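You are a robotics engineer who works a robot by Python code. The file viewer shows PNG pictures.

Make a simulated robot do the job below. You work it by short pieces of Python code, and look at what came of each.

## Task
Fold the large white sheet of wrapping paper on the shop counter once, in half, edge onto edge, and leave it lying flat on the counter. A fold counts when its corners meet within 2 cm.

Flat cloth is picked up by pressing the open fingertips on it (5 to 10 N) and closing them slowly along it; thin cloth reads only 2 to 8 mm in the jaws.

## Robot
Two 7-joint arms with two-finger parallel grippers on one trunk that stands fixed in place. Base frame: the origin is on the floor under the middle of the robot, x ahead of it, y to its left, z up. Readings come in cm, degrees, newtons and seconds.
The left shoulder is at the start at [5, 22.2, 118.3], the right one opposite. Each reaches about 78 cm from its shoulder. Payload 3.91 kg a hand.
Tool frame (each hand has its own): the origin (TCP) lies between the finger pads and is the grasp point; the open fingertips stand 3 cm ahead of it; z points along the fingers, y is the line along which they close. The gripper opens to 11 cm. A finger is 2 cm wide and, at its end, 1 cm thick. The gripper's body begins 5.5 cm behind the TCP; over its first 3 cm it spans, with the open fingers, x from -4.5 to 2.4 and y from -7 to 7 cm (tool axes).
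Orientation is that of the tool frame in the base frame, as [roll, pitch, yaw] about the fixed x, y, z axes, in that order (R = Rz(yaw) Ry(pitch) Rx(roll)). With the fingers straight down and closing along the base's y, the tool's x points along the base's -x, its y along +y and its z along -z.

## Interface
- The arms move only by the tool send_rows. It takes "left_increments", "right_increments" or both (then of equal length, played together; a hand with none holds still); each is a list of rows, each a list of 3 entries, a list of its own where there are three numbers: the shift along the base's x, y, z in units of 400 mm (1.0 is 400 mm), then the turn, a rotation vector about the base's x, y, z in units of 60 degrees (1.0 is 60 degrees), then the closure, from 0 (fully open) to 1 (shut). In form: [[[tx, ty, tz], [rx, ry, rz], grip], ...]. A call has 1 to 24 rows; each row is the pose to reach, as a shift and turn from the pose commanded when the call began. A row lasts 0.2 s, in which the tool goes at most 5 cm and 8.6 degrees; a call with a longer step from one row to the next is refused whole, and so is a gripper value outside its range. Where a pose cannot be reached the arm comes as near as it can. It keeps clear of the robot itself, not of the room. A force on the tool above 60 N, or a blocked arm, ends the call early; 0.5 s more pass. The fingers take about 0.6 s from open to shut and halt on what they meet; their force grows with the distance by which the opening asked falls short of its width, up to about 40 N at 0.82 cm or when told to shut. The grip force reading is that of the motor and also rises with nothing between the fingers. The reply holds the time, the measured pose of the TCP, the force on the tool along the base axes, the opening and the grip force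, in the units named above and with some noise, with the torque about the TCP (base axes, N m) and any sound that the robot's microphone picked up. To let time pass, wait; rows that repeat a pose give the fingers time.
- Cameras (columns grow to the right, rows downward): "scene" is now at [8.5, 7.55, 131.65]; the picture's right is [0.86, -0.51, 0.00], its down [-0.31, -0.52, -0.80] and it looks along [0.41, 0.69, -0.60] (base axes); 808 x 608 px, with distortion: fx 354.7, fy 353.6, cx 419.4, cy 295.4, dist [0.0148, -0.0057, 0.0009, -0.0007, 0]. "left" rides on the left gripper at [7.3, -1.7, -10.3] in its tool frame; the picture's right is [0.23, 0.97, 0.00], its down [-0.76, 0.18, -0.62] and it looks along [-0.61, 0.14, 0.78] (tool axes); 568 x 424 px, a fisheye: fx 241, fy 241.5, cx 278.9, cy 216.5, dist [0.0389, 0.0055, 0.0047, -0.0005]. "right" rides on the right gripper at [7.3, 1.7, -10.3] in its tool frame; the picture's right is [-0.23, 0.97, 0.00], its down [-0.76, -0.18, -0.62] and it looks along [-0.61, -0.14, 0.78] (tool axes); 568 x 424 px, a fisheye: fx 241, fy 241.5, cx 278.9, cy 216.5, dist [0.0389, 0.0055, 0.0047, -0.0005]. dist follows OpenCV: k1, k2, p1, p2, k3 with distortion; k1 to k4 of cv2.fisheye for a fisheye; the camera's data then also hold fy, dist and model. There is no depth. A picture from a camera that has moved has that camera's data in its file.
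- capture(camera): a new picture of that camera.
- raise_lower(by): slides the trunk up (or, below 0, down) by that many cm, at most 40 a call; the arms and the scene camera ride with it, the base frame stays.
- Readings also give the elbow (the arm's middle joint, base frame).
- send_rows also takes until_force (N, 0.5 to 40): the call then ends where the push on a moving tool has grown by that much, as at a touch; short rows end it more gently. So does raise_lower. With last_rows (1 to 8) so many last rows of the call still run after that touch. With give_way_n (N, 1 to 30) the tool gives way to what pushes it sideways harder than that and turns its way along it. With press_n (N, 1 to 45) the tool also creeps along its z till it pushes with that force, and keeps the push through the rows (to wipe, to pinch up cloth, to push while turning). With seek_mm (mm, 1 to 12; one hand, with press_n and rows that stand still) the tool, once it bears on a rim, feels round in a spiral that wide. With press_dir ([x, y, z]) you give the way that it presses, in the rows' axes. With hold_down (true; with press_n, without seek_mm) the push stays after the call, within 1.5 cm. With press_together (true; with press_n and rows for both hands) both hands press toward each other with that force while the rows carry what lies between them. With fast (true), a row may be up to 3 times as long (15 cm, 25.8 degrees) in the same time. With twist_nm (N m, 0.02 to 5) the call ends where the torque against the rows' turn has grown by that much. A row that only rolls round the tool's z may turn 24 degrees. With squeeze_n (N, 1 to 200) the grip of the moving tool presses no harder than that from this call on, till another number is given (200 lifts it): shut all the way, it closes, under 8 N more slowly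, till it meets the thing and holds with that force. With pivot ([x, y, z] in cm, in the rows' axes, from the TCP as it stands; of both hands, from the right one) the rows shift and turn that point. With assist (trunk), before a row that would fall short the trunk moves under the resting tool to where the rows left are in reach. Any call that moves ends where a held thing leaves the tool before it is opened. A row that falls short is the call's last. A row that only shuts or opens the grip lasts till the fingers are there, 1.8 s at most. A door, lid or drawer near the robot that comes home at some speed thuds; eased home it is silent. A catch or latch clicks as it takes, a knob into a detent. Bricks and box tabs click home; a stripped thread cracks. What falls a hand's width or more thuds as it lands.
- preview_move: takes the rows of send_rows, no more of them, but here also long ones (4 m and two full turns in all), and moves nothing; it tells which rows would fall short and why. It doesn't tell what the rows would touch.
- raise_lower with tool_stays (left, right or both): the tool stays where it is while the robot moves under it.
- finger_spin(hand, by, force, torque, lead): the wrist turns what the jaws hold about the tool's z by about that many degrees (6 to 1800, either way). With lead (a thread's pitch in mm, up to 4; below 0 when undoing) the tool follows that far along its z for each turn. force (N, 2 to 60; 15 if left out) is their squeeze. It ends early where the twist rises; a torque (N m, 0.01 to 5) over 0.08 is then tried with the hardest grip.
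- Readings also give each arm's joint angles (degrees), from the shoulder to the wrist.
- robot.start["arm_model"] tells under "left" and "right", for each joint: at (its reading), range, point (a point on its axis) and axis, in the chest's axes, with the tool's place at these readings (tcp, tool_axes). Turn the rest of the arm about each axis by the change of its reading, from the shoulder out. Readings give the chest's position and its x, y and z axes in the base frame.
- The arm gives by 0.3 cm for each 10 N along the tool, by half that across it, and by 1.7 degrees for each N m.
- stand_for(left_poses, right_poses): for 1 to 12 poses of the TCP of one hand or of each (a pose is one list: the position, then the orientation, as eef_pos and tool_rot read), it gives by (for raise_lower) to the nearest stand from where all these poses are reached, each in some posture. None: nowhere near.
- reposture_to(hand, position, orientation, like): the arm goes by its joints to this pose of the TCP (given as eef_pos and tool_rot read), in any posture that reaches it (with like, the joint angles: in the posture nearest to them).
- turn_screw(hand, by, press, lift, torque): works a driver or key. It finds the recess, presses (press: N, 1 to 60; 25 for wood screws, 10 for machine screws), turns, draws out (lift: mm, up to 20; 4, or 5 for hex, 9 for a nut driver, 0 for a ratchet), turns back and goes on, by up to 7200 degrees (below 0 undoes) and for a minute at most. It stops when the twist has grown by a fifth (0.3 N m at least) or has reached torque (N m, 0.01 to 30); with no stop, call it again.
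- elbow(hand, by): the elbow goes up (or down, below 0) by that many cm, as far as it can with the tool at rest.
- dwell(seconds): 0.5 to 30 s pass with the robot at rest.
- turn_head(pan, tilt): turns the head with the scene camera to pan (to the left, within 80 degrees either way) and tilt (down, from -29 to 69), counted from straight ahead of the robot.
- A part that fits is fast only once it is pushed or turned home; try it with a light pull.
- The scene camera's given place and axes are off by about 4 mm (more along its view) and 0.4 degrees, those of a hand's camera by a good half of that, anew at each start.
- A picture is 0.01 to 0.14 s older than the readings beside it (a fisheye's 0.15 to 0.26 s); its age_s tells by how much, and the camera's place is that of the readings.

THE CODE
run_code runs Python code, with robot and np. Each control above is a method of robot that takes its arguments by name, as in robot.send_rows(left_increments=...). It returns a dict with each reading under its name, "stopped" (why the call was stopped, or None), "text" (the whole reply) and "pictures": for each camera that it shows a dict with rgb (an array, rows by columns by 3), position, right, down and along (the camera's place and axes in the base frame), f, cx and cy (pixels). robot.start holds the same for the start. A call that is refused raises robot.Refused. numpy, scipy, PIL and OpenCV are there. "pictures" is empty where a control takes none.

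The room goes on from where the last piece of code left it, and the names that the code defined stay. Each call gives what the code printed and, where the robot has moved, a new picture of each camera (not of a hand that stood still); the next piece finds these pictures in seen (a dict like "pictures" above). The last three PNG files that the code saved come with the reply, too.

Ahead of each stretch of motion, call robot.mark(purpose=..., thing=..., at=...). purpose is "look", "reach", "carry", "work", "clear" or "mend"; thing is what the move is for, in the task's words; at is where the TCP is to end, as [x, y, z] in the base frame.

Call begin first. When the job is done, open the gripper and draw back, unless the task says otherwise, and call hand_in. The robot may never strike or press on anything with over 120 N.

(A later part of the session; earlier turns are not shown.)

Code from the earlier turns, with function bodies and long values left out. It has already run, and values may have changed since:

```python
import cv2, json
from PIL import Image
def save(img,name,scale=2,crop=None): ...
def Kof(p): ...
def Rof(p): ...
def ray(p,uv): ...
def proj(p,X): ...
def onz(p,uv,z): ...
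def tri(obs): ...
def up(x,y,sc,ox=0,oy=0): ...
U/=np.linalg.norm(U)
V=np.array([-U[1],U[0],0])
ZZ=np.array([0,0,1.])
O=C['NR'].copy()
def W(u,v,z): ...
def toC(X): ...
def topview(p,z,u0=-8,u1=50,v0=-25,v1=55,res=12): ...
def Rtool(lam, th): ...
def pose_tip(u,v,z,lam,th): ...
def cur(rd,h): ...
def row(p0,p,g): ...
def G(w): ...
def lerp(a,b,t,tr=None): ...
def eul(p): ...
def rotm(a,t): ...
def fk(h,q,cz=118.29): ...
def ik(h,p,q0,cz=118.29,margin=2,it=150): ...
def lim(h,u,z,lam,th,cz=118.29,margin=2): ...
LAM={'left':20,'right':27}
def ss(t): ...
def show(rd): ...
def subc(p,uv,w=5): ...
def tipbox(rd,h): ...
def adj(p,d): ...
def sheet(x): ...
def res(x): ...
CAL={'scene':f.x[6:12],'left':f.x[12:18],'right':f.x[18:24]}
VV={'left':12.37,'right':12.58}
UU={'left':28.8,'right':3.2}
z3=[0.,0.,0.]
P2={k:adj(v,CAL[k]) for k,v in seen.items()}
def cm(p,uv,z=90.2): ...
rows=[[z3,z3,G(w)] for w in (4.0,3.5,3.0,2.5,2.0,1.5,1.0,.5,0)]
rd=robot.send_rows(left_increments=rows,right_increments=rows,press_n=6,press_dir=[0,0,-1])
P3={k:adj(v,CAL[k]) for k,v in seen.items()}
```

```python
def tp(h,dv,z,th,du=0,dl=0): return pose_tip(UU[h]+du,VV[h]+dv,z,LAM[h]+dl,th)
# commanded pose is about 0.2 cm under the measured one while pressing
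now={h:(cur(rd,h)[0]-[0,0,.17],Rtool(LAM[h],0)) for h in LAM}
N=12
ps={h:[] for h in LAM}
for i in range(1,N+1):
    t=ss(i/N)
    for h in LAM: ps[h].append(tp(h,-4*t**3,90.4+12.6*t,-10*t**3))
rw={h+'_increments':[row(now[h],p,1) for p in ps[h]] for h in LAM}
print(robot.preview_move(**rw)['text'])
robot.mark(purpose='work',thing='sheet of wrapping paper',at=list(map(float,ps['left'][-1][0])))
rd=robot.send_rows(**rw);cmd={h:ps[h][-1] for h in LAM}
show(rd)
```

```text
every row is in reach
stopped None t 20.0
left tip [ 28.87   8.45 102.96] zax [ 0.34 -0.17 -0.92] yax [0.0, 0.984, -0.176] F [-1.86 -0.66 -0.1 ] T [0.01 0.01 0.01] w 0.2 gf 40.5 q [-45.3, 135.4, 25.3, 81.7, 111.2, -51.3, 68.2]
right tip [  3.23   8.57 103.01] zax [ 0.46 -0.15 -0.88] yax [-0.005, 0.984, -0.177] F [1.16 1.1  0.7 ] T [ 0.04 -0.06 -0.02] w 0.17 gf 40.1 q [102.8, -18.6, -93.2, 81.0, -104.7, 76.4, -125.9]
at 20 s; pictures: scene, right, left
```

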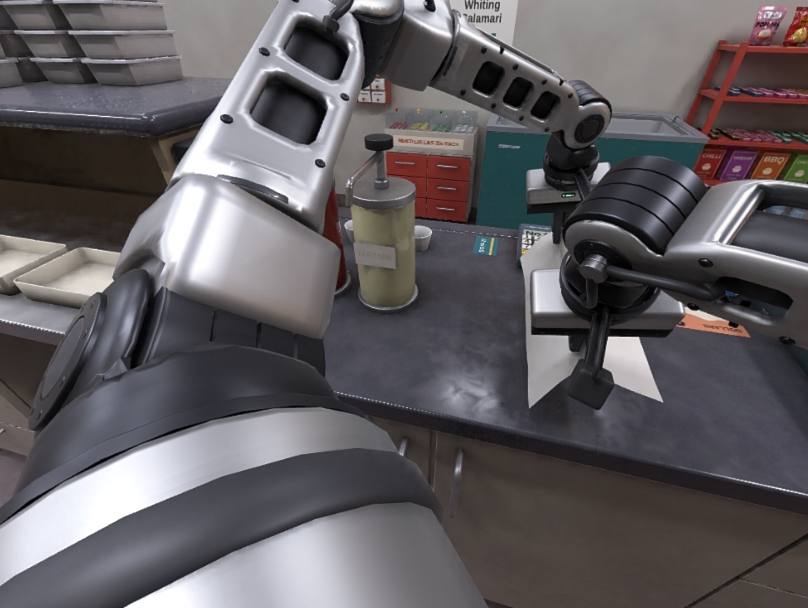

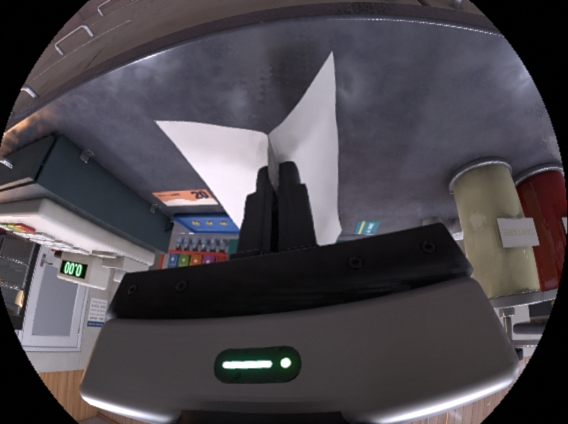

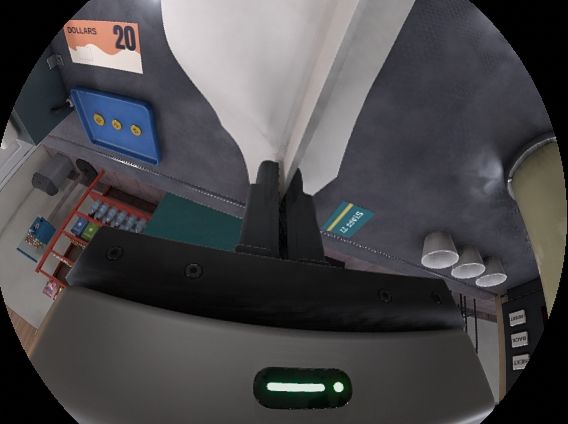

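```python
P4={k:adj(v,CAL[k]) for k,v in seen.items()}
for nm,a,b in (('NL',(529,407),(333,51)),('NR',(663,402),(154,121))):
    X,e=tri([(P4['scene'],a),(P4['right'],b)]);print(nm,toC(X),e)
save(P4['right']['rgb'],'r.png',4,(120,30,420,290));save(P4['left']['rgb'],'l.png',4,(130,0,450,270));save(P4['scene']['rgb'],'s.png',4.5,(480,190,720,430))
```

```text
NL [-0.54 12.67 94.87] [0.04, 0.04]
NR [ 0.27 -0.83 98.77] [0.04, 0.04]
at 20 s; pictures: r.png, l.png, s.png
```

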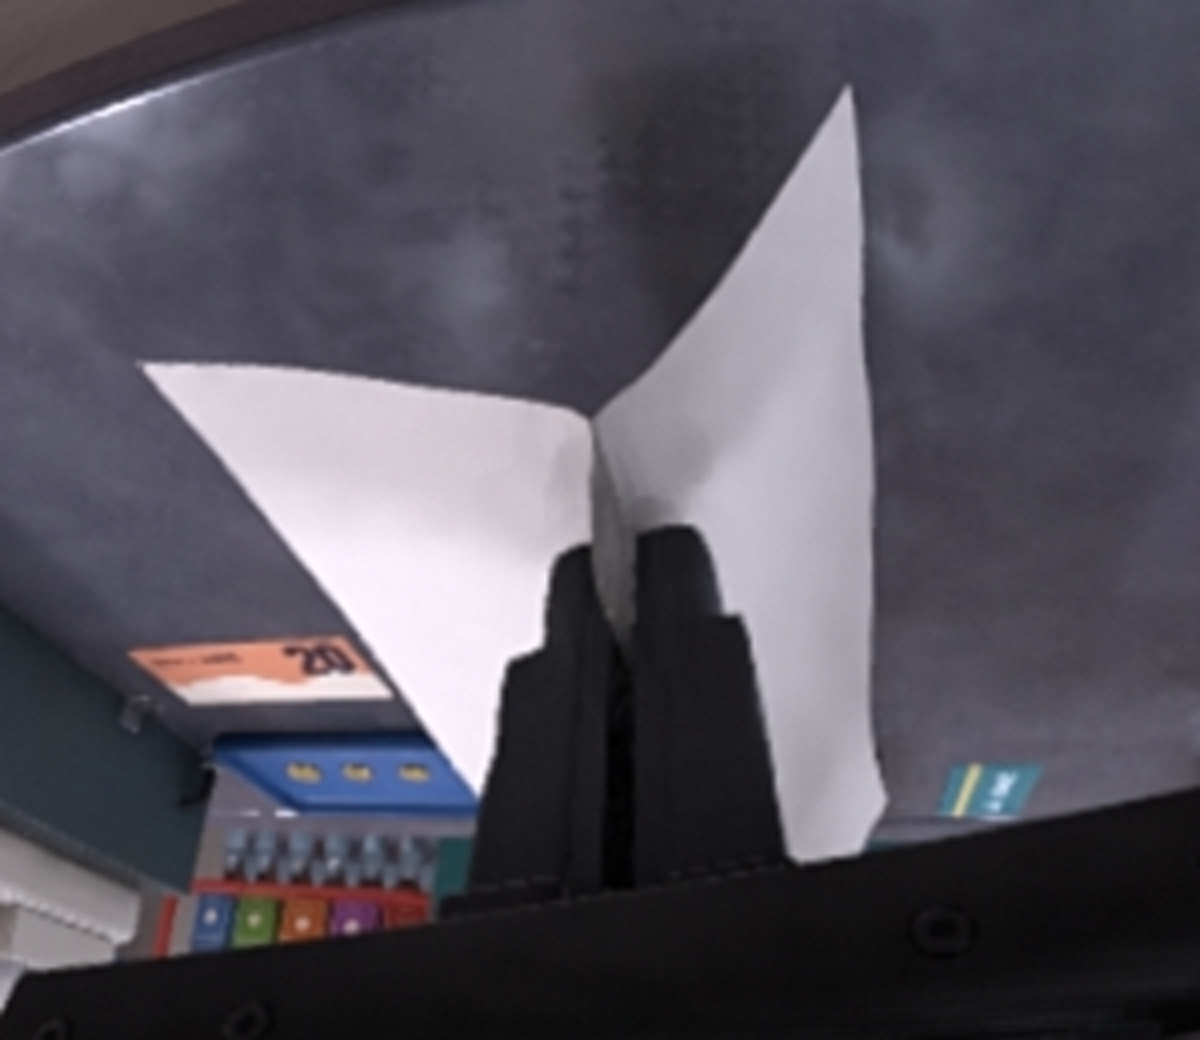

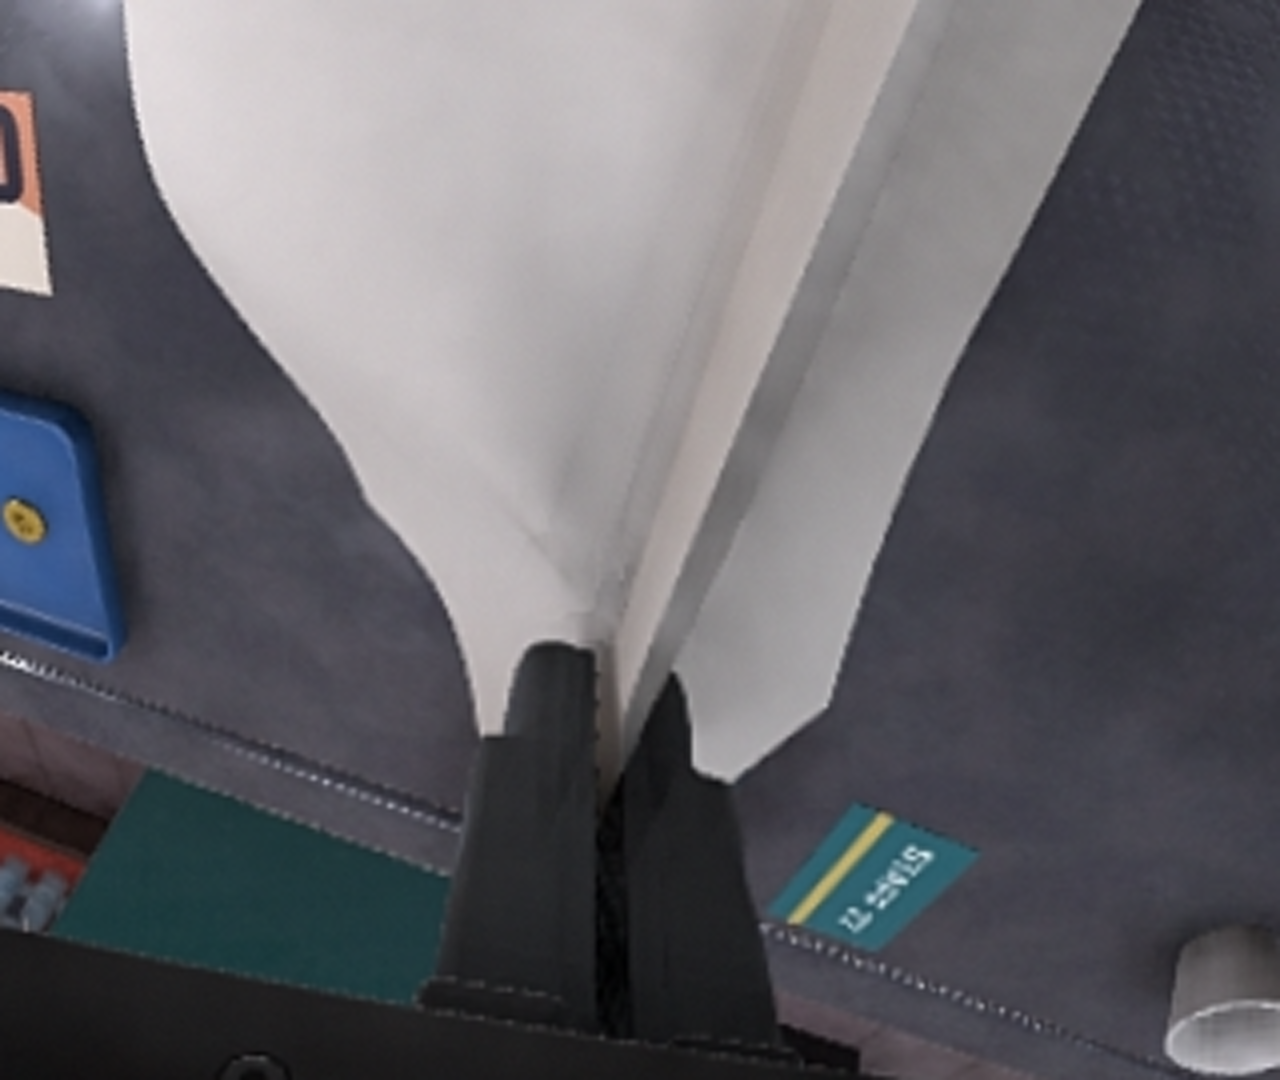

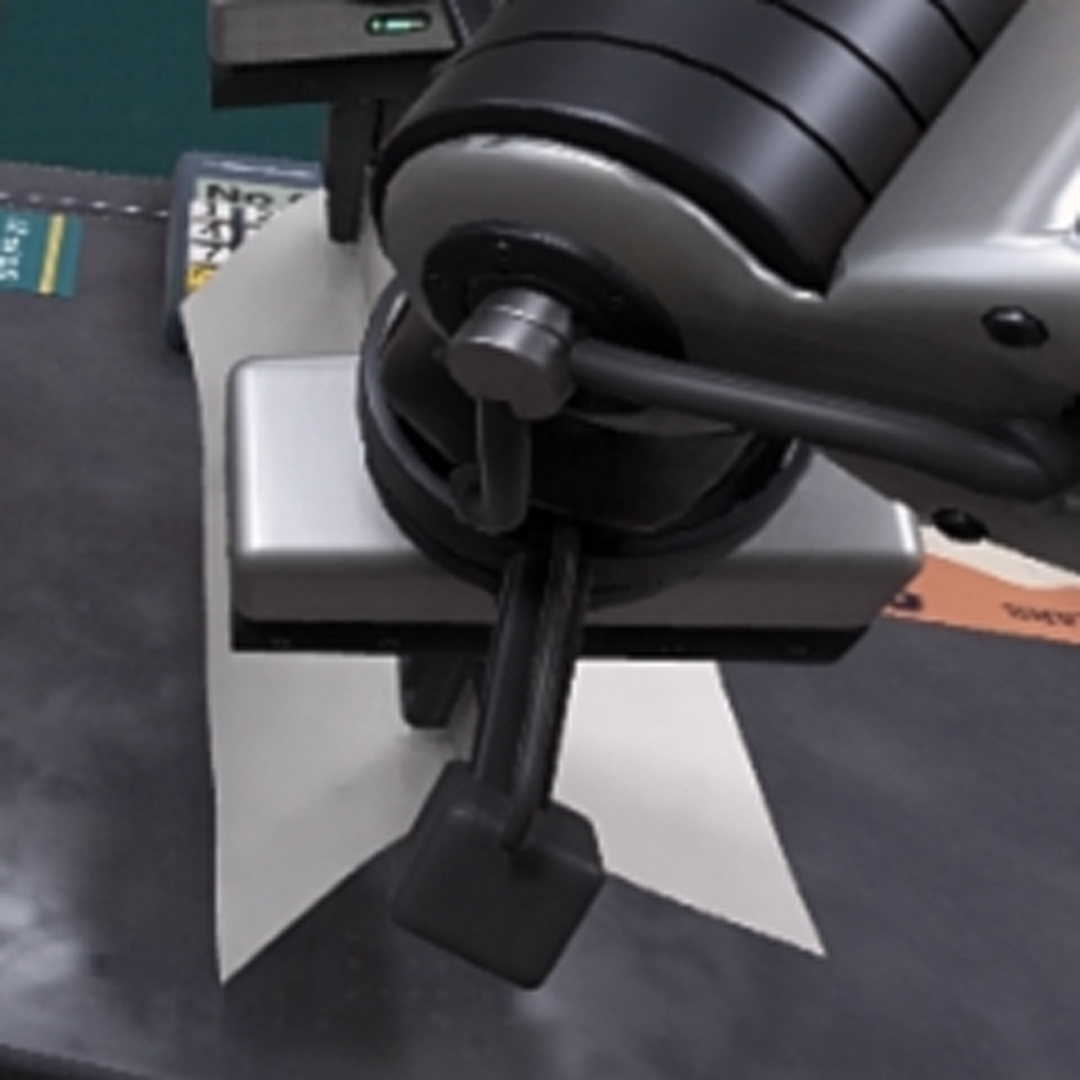

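```python
for nm,a,b in (('FL',(520.5,257.5),(337,176)),):
    X,e=tri([(P4['scene'],a),(P4['left'],b)]);print(nm,toC(X),e)
N=11
ps={h:[] for h in LAM}
for i in range(1,N+1):
    t=ss(i/N)
    for h in LAM: ps[h].append(tp(h,-4-15.5*t,103-1.8*t**2,-10-38*t))
rw={h+'_increments':[row(cmd[h],p,1) for p in ps[h]] for h in LAM}
later=[(-18,98.6,-48),(-15.5,96.6,-46),(-13,94.8,-43),(-11,93.3,-40),(-9.8,92.2,-38)]
pv=robot.preview_move(**{h+'_increments':rw[h+'_increments']+[row(cmd[h],tp(h,*a),1) for a in later] for h in LAM});print(pv['text'])
if pv['text'].startswith('every'):
    robot.mark(purpose='work',thing='sheet of wrapping paper',at=list(map(float,ps['left'][-1][0])))
    rd=robot.send_rows(**rw);cmd={h:ps[h][-1] for h in LAM}
    show(rd)
```

```text
FL [33.98 13.69 95.6 ] [0.13, 0.13]
every row is in reach
stopped None t 23.7
left tip [ 28.79  -7.01 101.14] zax [ 0.34 -0.7  -0.63] yax [-0.003, 0.672, -0.741] F [-2.76  0.14 -0.9 ] T [ 0.04 -0.01 -0.03] w 0.2 gf 39.4 q [-65.4, 135.4, 40.6, 75.8, 116.3, -14.9, 73.5]
right tip [  3.28  -7.07 101.09] zax [ 0.46 -0.66 -0.6 ] yax [-0.002, 0.669, -0.743] F [ 3.04 -0.15 -0.2 ] T [ 0.02 -0.05  0.05] w 0.17 gf 40.0 q [107.9, -17.5, -113.9, 83.2, -120.0, 82.9, -131.0]
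at 24 s; pictures: scene, right, left
```

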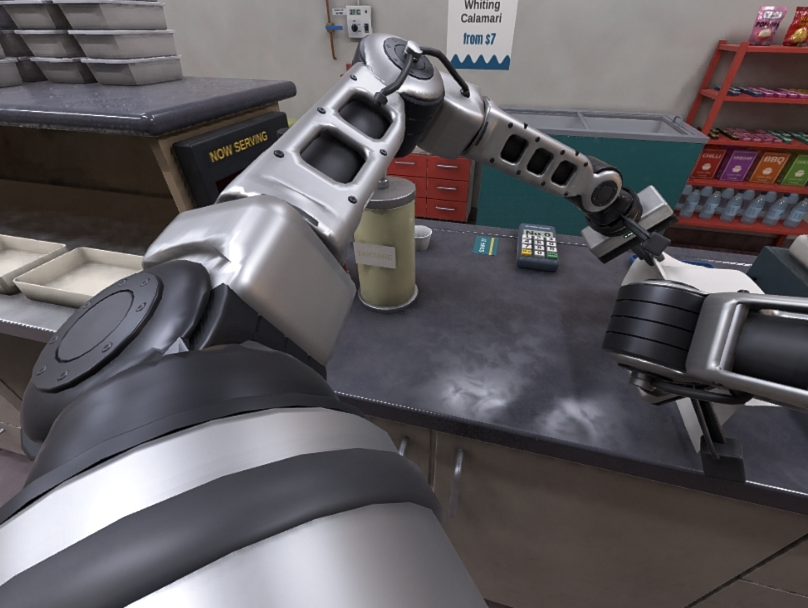

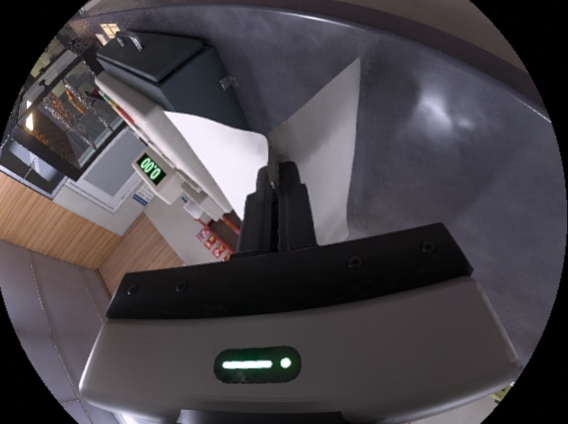

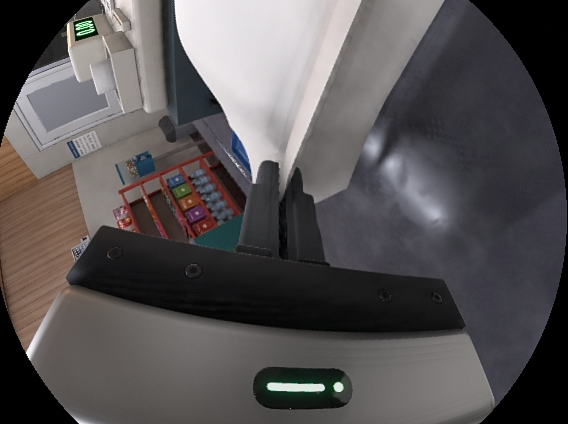

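```python
P5={k:adj(v,CAL[k]) for k,v in seen.items()}
def onu(p,uv,u):
    d=ray(p,uv);t=(u-toC(p['position'])[0])/(d@U);return toC(p['position']+t*d)
print('NL',onu(P5['right'],(360,57),-.5),toC(tri([(P5['right'],(360,57)),(P5['scene'],(697,455))])[0]),'NR',onu(P5['right'],(163,112),0.2))
print('FL',onu(P5['left'],(347,189),34),onu(P5['right'],(347,237),34),[ (toC(X),e) for X,e in [tri([(P5['left'],(347,189)),(P5['right'],(347,237))])]])
save(P5['right']['rgb'],'r.png',4,(120,30,420,290));save(P5['left']['rgb'],'l.png',4,(150,0,470,270));save(P5['scene']['rgb'],'s.png',4,(568,190,808,490))
```

```text
NL [-0.5  -6.55 92.02] [-0.86 -6.39 92.34] NR [  0.2  -16.86 102.71]
FL [34.   -5.66 92.33] [34.   -5.56 92.59] [(array([33.64, -5.53, 92.7 ]), [0.02, 0.02])]
at 24 s; pictures: r.png, l.png, s.png
```

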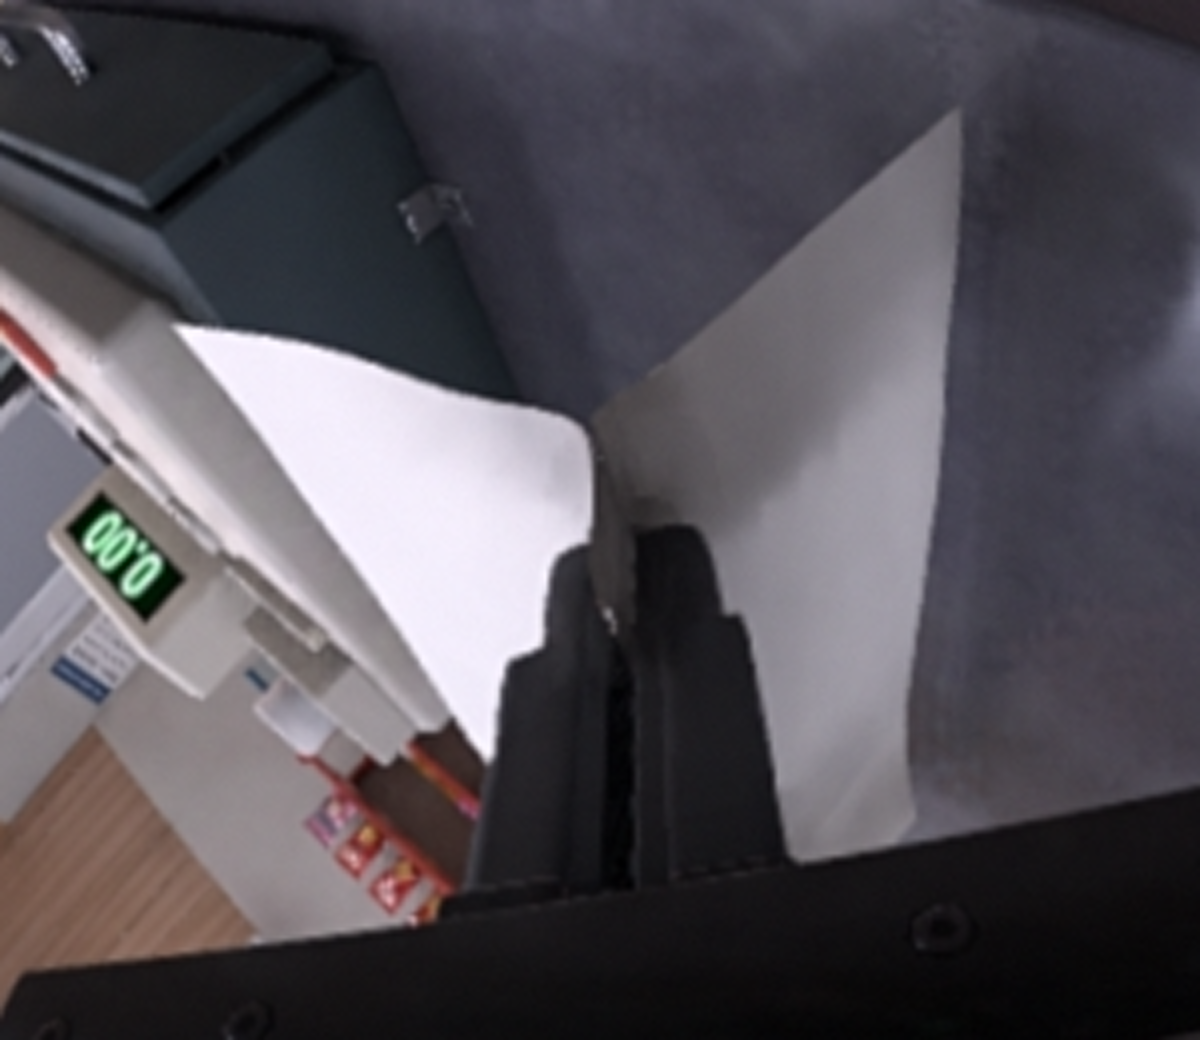

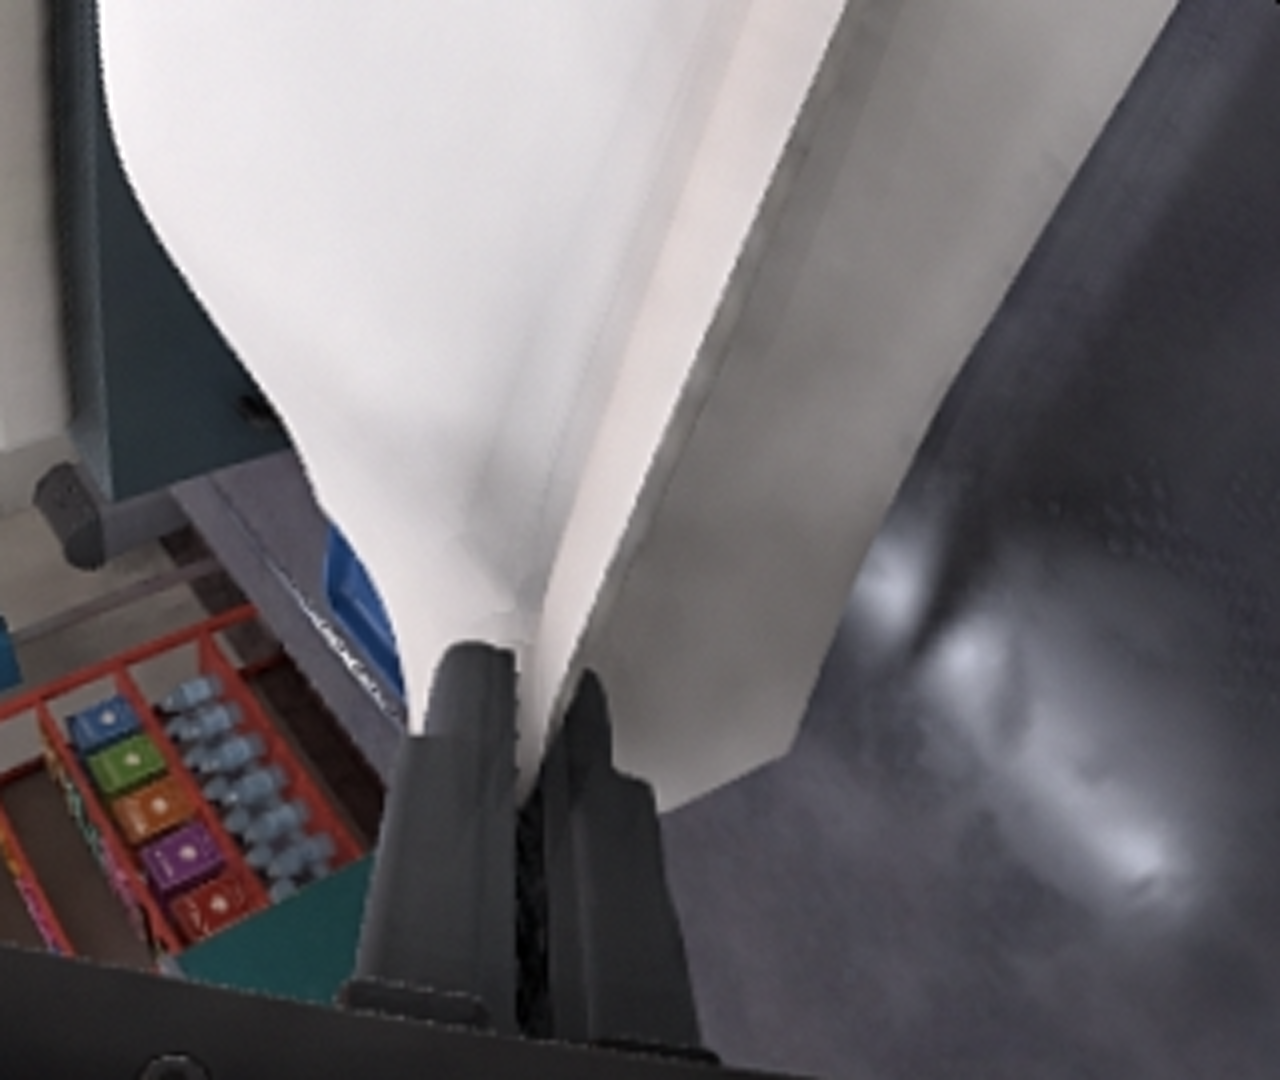

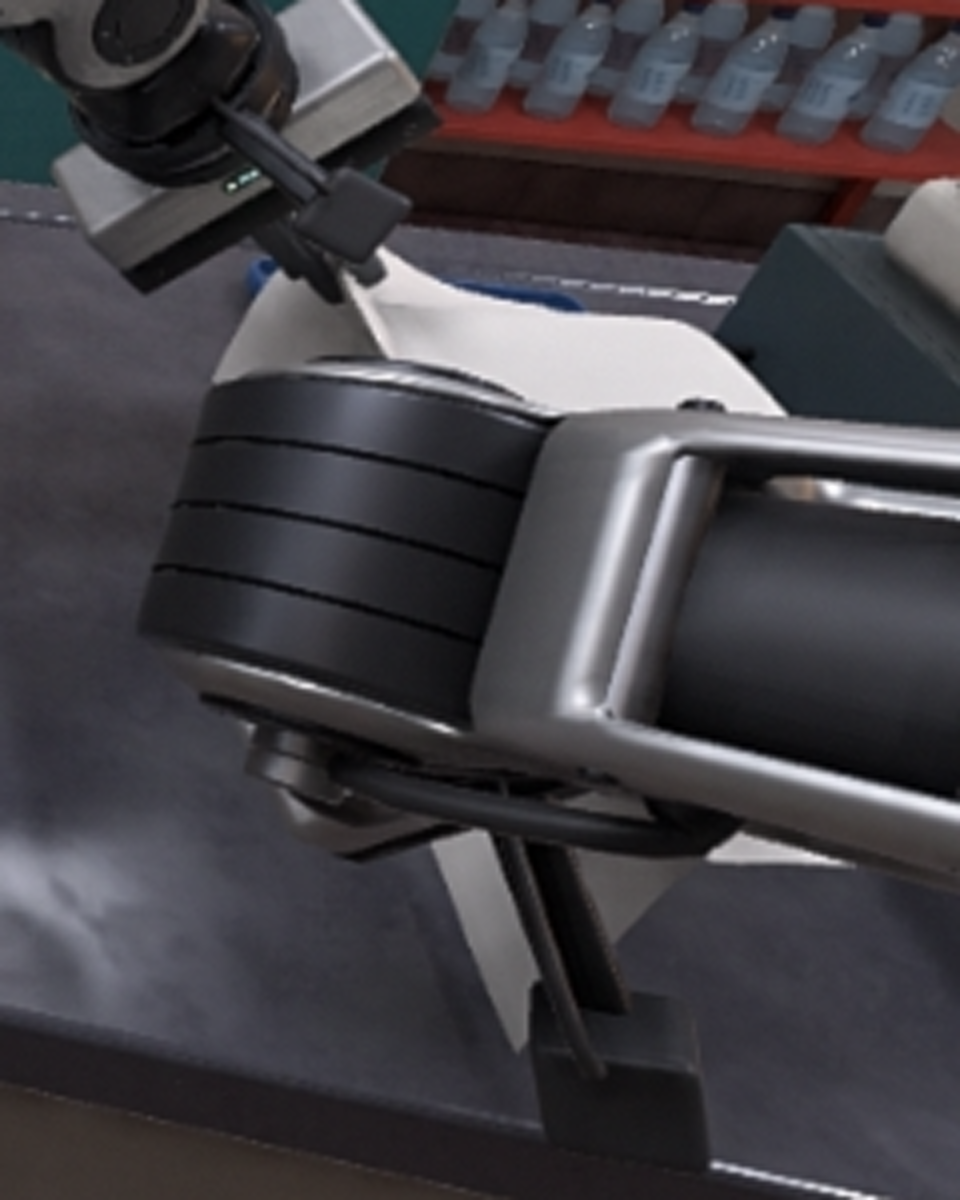

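```python
from scipy.interpolate import PchipInterpolator
kp=np.array([[0,-19.5,101.2,-48],[3,-19.2,99.7,-59],[5,-17.7,98.7,-61],[7,-15.6,97.7,-57],[9,-13.6,96.2,-51],[11,-12.0,94.5,-45],[13,-10.8,92.9,-40],[15,-10.2,92.0,-37]])
ip=PchipInterpolator(kp[:,0],kp[:,1:])
ps={h:[tp(h,*ip(i)) for i in range(1,16)] for h in LAM}
def lowest(p):
    pts=np.array([[x,y,z] for x in(-4.5,2.4) for y in(-7.3,7.3) for z in(-5.5,-9)]+[[x,y,-10.3] for x in(9.5,) for y in(-4,4)])
    return (p[0]+pts@p[1].T)[:,2].min()
print([round(lowest(p),1) for p in ps['left']],[round(lowest(p),1) for p in ps['right']])
rw={h+'_increments':[row(cmd[h],p,1) for p in ps[h]] for h in LAM}
pv=robot.preview_move(**rw);print(pv['text'])
if pv['text'].startswith('every'):
    robot.mark(purpose='work',thing='sheet of wrapping paper',at=list(map(float,ps['left'][-1][0])))
    rd=robot.send_rows(**rw);cmd={h:ps[h][-1] for h in LAM}
    show(rd)
```

```text
[np.float64(99.2), np.float64(98.0), np.float64(97.1), np.float64(96.4), np.float64(95.8), np.float64(95.6), np.float64(95.5), np.float64(95.3), np.float64(95.0), np.float64(94.7), np.float64(94.4), np.float64(94.0), np.float64(93.7), np.float64(93.5), np.float64(93.3)] [np.float64(98.8), np.float64(97.7), np.float64(96.8), np.float64(96.1), np.float64(95.5), np.float64(95.2), np.float64(95.1), np.float64(94.9), np.float64(94.6), np.float64(94.3), np.float64(93.9), np.float64(93.5), np.float64(93.2), np.float64(92.9), np.float64(92.8)]
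left hand would fall short: row 2, 3, 4, 5, 6, 7, 8 (row 2: joint 1 at its end (1 is at the shoulder); short by 0.4 cm and 2.0 degrees; another posture of the arm reaches the last pose; with assist the robot looks for a place from which the rows are in reach)
at 24 s; pictures: scene
```

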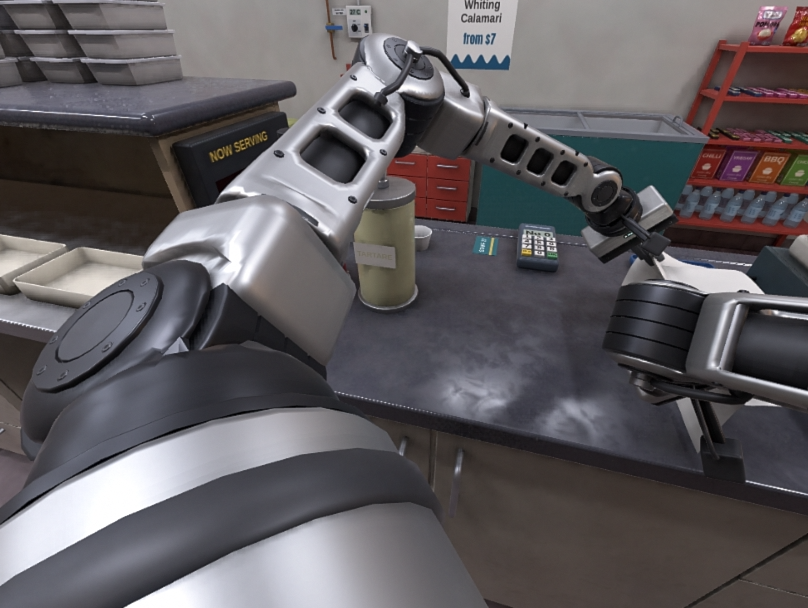

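```python
def mk(kp,dl=None):
    ip=PchipInterpolator(kp[:,0],kp[:,1:]);n=int(kp[-1,0])
    ps={h:[tp(h,*ip(i)) for i in range(1,n+1)] for h in LAM}
    return ps,{h+'_increments':[row(cmd[h],p,1) for p in ps[h]] for h in LAM}
cands=[np.array([[0,-19.5,101.2,-48],[3,-17.6,99.8,-55],[5,-15.8,98.6,-56],[7,-13.9,97.5,-54],[9,-12.3,96.1,-49],[11,-11.1,94.5,-43],[13,-10.2,92.9,-38],[15,-9.7,92.0,-35]]),
 np.array([[0,-19.5,101.2,-48],[3,-17.6,99.8,-51],[5,-15.8,98.6,-52],[7,-13.9,97.5,-50],[9,-12.3,96.1,-46],[11,-11.1,94.5,-42],[13,-10.2,92.9,-38],[15,-9.7,92.0,-35]]),
 np.array([[0,-19.5,101.2,-48],[3,-17.0,100,-57],[5,-15.0,98.8,-59],[7,-13.4,97.5,-55],[9,-12.0,96.1,-49],[11,-11.0,94.5,-43],[13,-10.2,92.9,-38],[15,-9.7,92.0,-35]])]
for kp in cands:
    ps,rw=mk(kp);print(robot.preview_move(**rw)['text'])
```

```text
every row is in reach
every row is in reach
left hand would fall short: row 3, 4, 5, 6 (row 3: joint 1 at its end (1 is at the shoulder); short by 0.4 cm and 1.0 degrees; another posture of the arm reaches the last pose; with assist the robot looks for a place from which the rows are in reach)
at 24 s; pictures: scene
```

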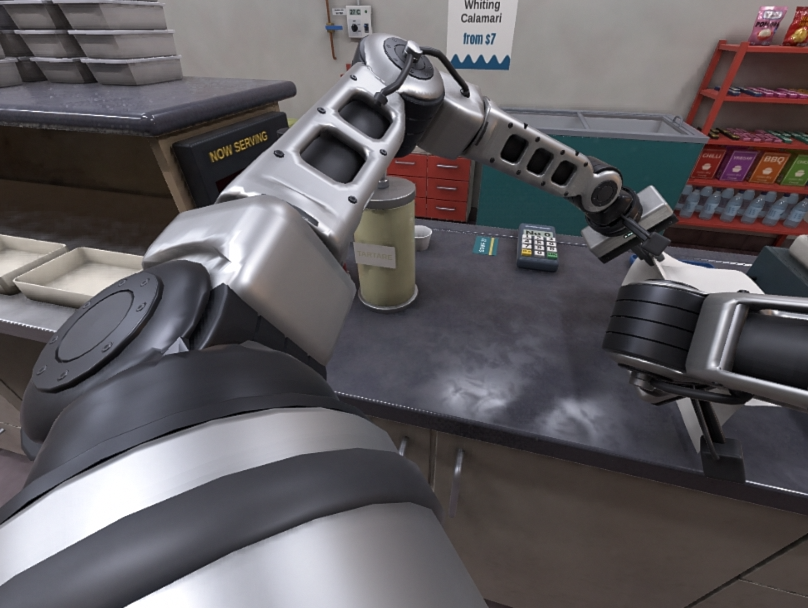

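```python
ps,rw=mk(cands[0])
robot.mark(purpose='work',thing='sheet of wrapping paper',at=list(map(float,ps['left'][-1][0])))
rd=robot.send_rows(**{k:v[:9] for k,v in rw.items()});cmd={h:ps[h][8] for h in LAM}
show(rd)
```

```text
stopped None t 26.5
left tip [28.89  0.36 96.02] zax [ 0.34 -0.71 -0.62] yax [-0.004, 0.655, -0.755] F [-3.33 -0.13 -1.  ] T [0.01 0.03 0.03] w 0.2 gf 39.9 q [-61.8, 127.9, 27.1, 84.4, 165.0, -3.9, 22.0]
right tip [ 3.29  0.34 96.13] zax [ 0.45 -0.67 -0.58] yax [-0.0, 0.655, -0.755] F [ 2.63  0.71 -0.6 ] T [ 0.01 -0.04  0.04] w 0.17 gf 39.6 q [76.4, -23.6, -97.7, 75.7, -153.0, 103.2, -142.2]
at 27 s; pictures: scene, right, left
```

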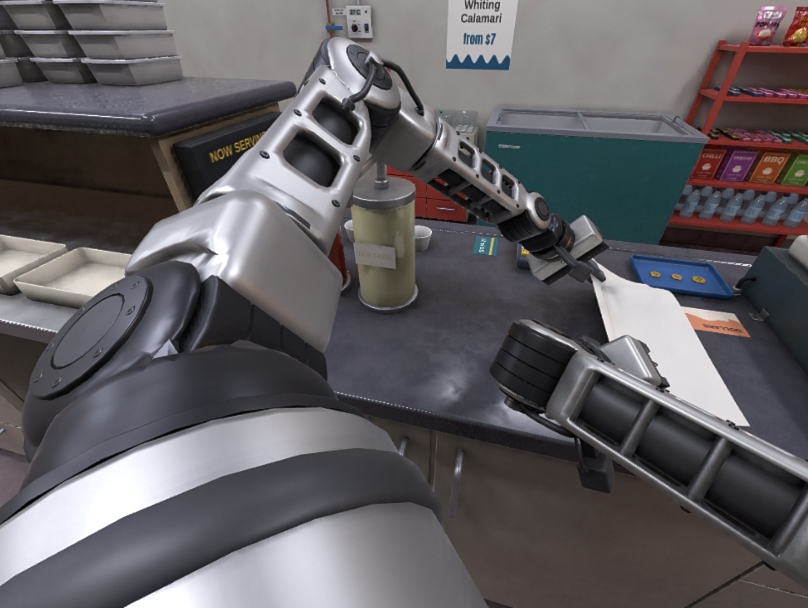

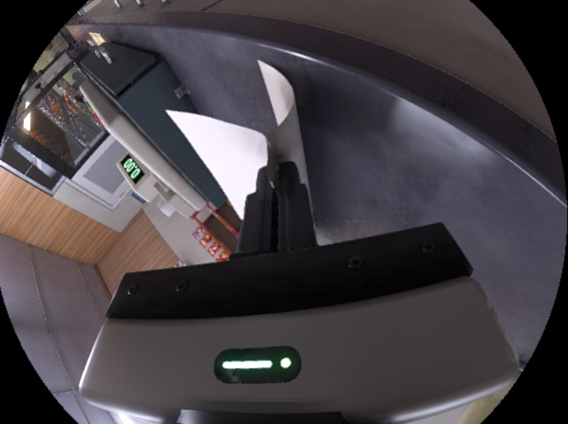

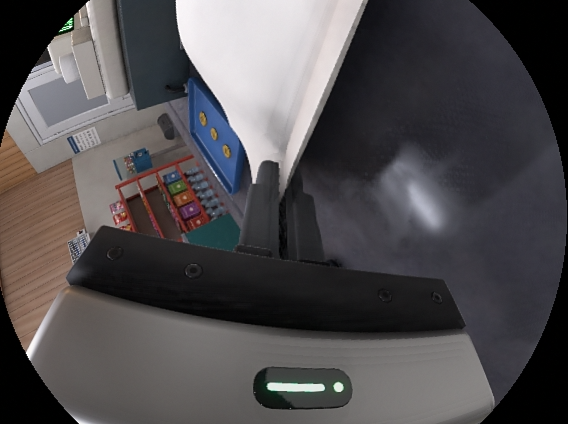

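```python
P6={k:adj(v,CAL[k]) for k,v in seen.items()}
print('NL',onu(P6['right'],(258,60),-.4),'NR',onu(P6['right'],(165,110),0.2),toC(tri([(P6['right'],(165,110)),(P6['scene'],(749,426))])[0]))
save(P6['right']['rgb'],'r.png',5,(140,40,360,260));save(P6['scene']['rgb'],'s.png',4,(520,200,808,490))
rest={h+'_increments':[row(cmd[h],p,1) for p in ps[h][9:]] for h in LAM}
print(robot.preview_move(**rest)['text'])
```

```text
NL [-0.4  -5.86 90.37] NR [ 0.2  -9.71 97.44] [ 0.19 -9.67 97.45]
every row is in reach
at 27 s; pictures: scene, r.png, s.png
```

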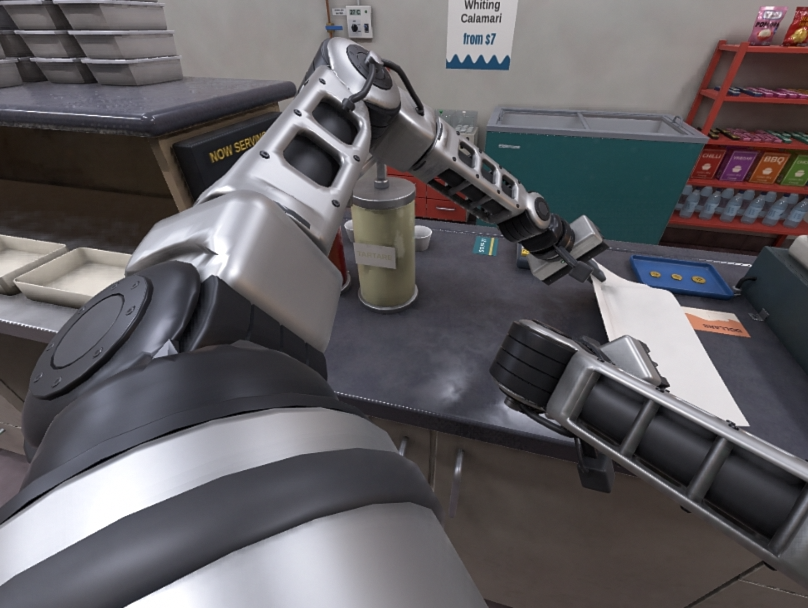

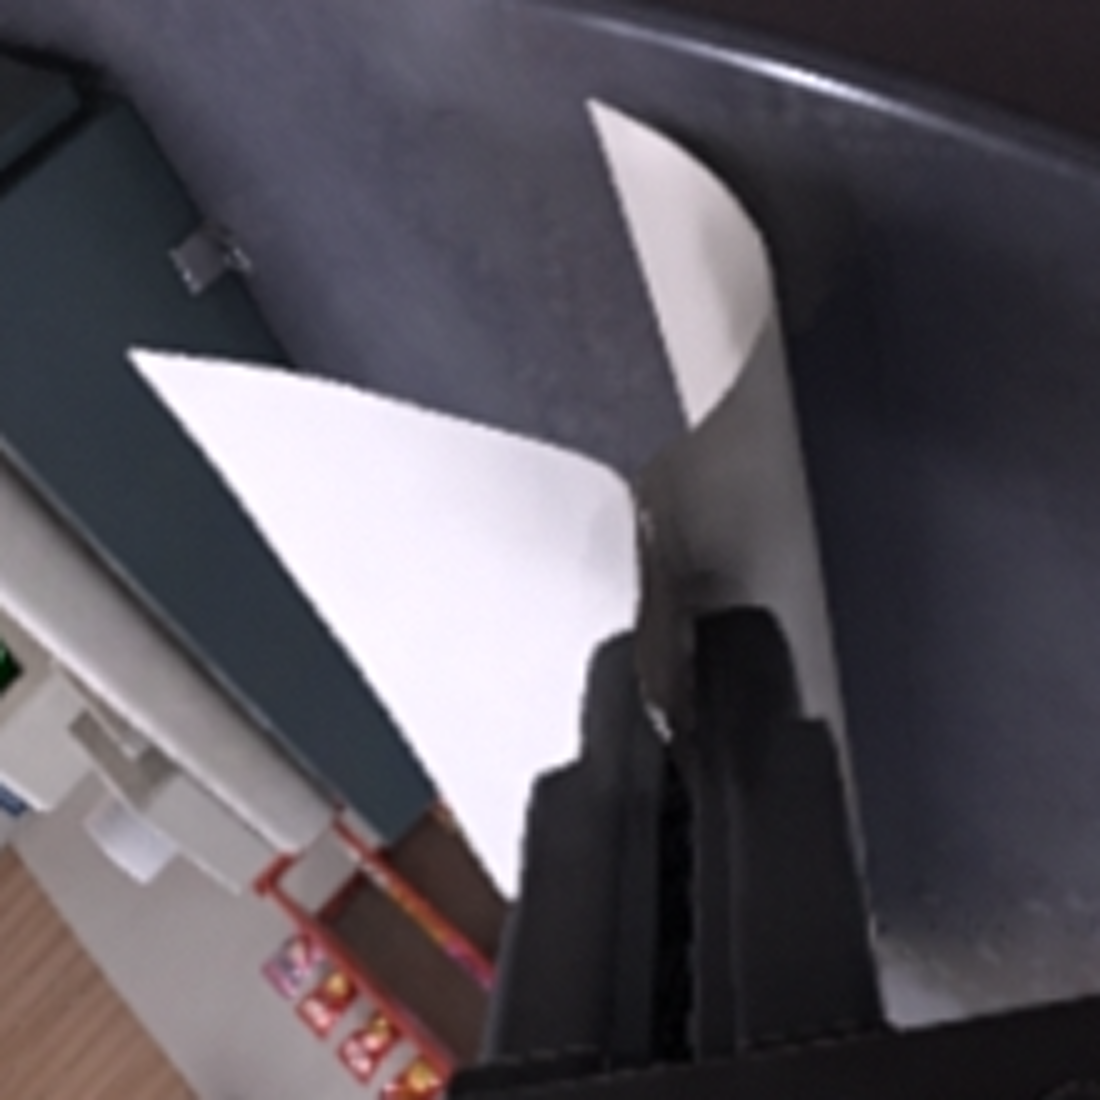

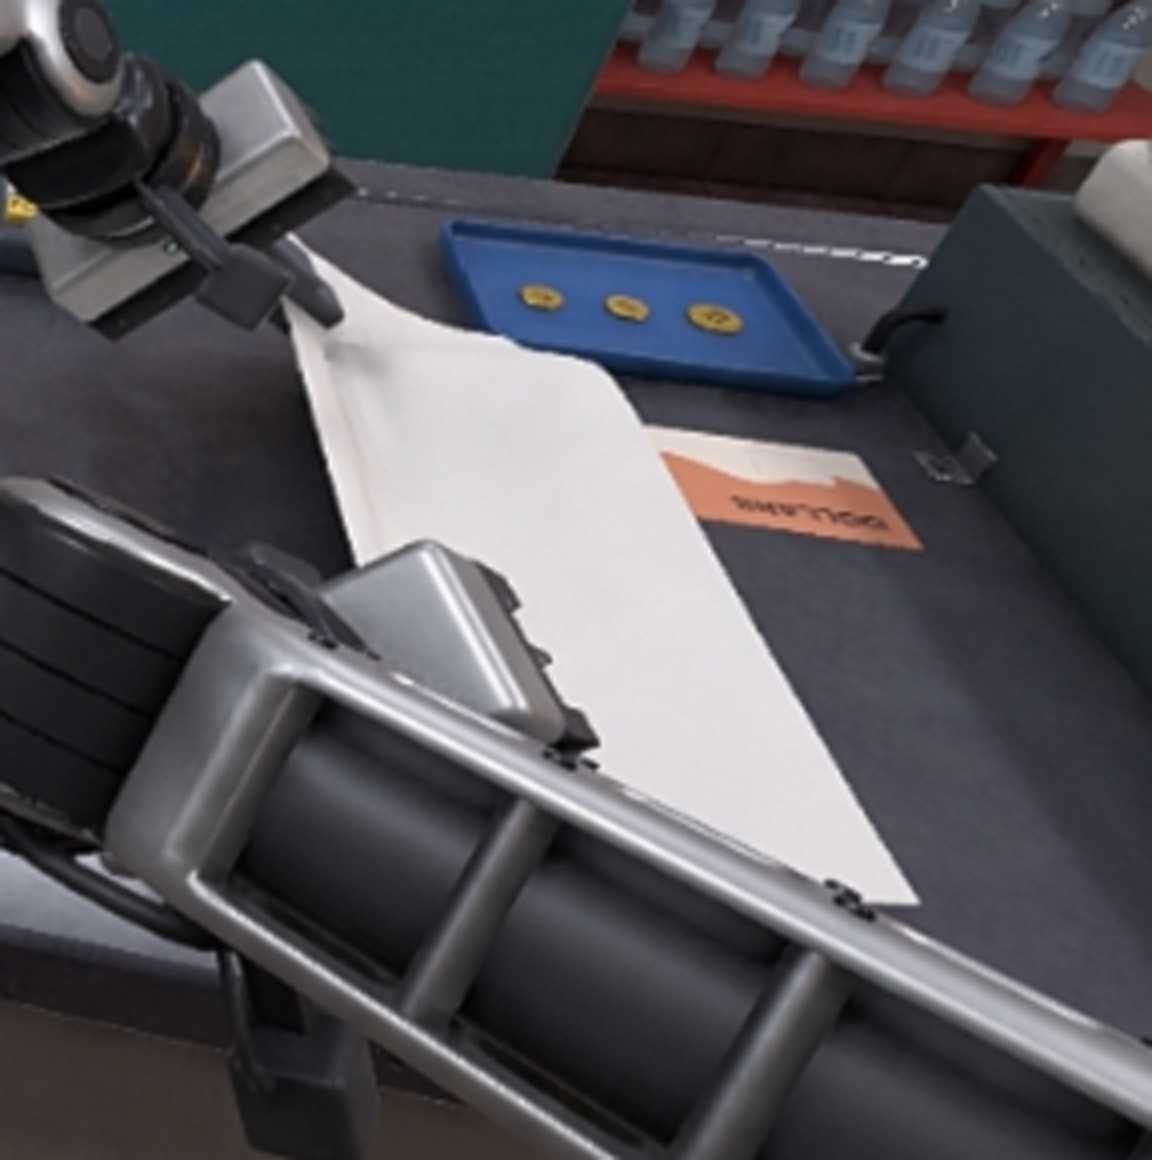

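```python
ps2={h:[tp(h,*a) for a in [(-11.9,95.6,-47),(-11.3,94.8,-44),(-10.7,94.1,-41),(-10.3,93.6,-39),(-10.2,93.5,-38.5)]] for h in LAM}
rw={h+'_increments':[row(cmd[h],p,1) for p in ps2[h]] for h in LAM}
pv=robot.preview_move(**rw);print(pv['text'])
if pv['text'].startswith('every'):
    robot.mark(purpose='work',thing='sheet of wrapping paper',at=list(map(float,ps2['left'][-1][0])))
    rd=robot.send_rows(**rw);cmd={h:ps2[h][-1] for h in LAM}
    show(rd);Pa=rd['pictures'];print(list(Pa))
    rd=robot.send_rows(left_increments=[[z3,z3,1]]*3,right_increments=[[z3,z3,1]]*3,squeeze_n=4)
    show(rd)
```

```text
every row is in reach
stopped None t 28.4
left tip [28.93  2.36 93.33] zax [ 0.35 -0.58 -0.74] yax [-0.001, 0.784, -0.621] F [-2.2 -0.3  0.2] T [-0.03  0.06 -0.04] w 0.2 gf 39.8 q [-58.4, 135.8, 16.1, 83.9, 150.6, -5.6, 41.1]
right tip [ 3.32  2.3  93.37] zax [ 0.46 -0.56 -0.69] yax [-0.003, 0.78, -0.626] F [ 2.27  0.37 -0.6 ] T [-0.04 -0.02  0.04] w 0.17 gf 40.0 q [77.9, -23.0, -98.9, 76.2, -144.3, 95.9, -135.4]
[]
stopped None t 29.2
left tip [28.91  2.37 93.33] zax [ 0.35 -0.58 -0.74] yax [-0.001, 0.784, -0.621] F [-2.19  0.13 -1.1 ] T [ 0.01  0.05 -0.02] w 0.21 gf 4.5 q [-58.4, 135.8, 16.1, 84.0, 150.7, -5.6, 41.0]
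right tip [ 3.22  2.42 93.41] zax [ 0.46 -0.55 -0.7 ] yax [-0.001, 0.786, -0.618] F [1.21 0.32 0.4 ] T [ 0.01 -0.    0.02] w 0.19 gf 4.7 q [77.9, -22.6, -98.7, 76.6, -144.0, 95.7, -135.4]
at 29 s; pictures: scene, right, left
```

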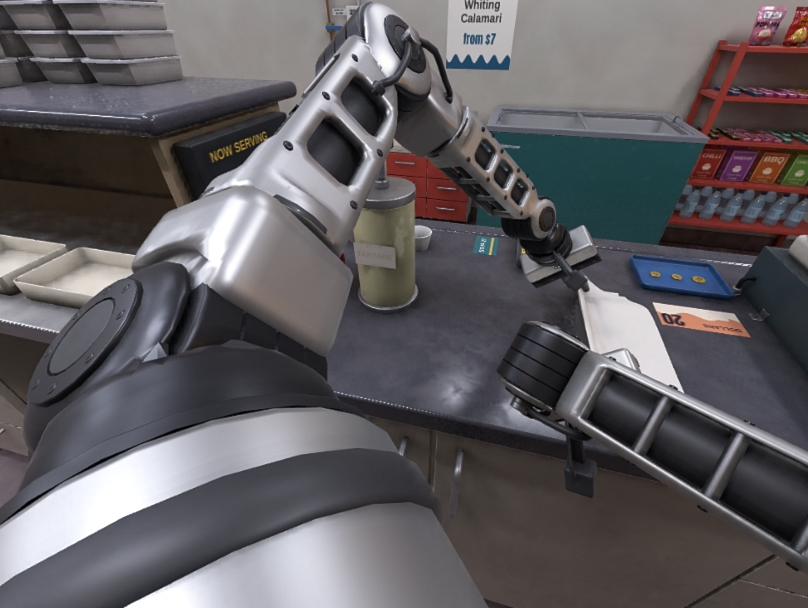

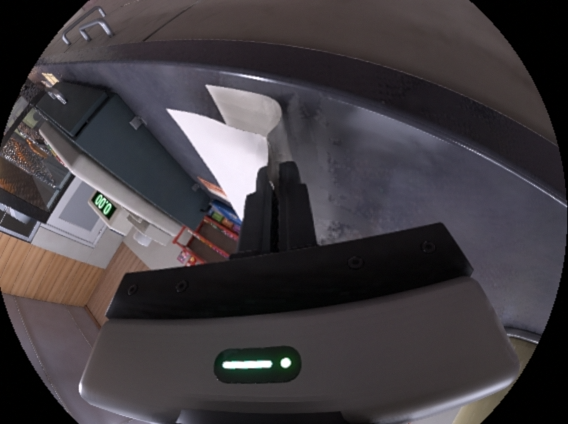

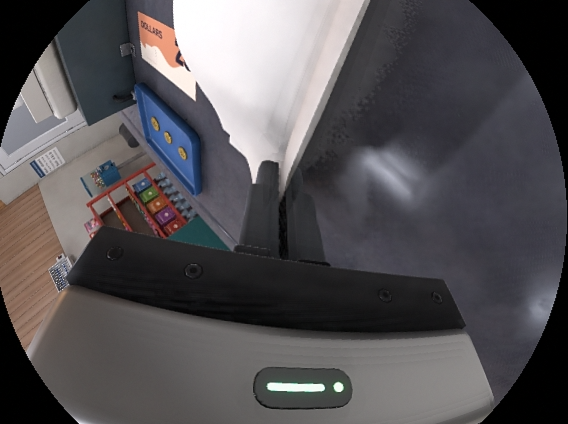

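```python
P7={k:adj(v,CAL[k]) for k,v in seen.items()}
def sideview(p,u,v0=-10,v1=10,z0=88,z1=100,res=60):
    vs=np.arange(v1,v0,-1/res);zs=np.arange(z1,z0,-1/res)
    vv,zz=np.meshgrid(vs,zs)
    X=O+u*U+vv[...,None]*V+zz[...,None]*ZZ
    uv=proj(p,X.reshape(-1,3)).reshape(len(zs),len(vs),2).astype(np.float32)
    im=np.ascontiguousarray(cv2.remap(p['rgb'],uv[...,0],uv[...,1],cv2.INTER_CUBIC))
    for z in range(int(z0),int(z1)+1):
        y=int((z1-z)*res);cv2.putText(im,str(z),(2,y+4),0,.45,(255,255,0))
        for v in range(int(v0),int(v1)+1): cv2.drawMarker(im,(int((v1-v)*res),y),(0,200,0),cv2.MARKER_CROSS,4)
    for v in range(int(v0),int(v1)+1): cv2.putText(im,str(v),(int((v1-v)*res)-6,14),0,.45,(255,255,0))
    return im
Image.fromarray(sideview(P7['right'],-.1)).save('side.png')
save(P7['right']['rgb'],'r.png',5,(140,60,360,260));save(P7['scene']['rgb'],'s.png',5,(520,220,760,430))
```

```text
at 29 s; pictures: side.png, r.png, s.png
```

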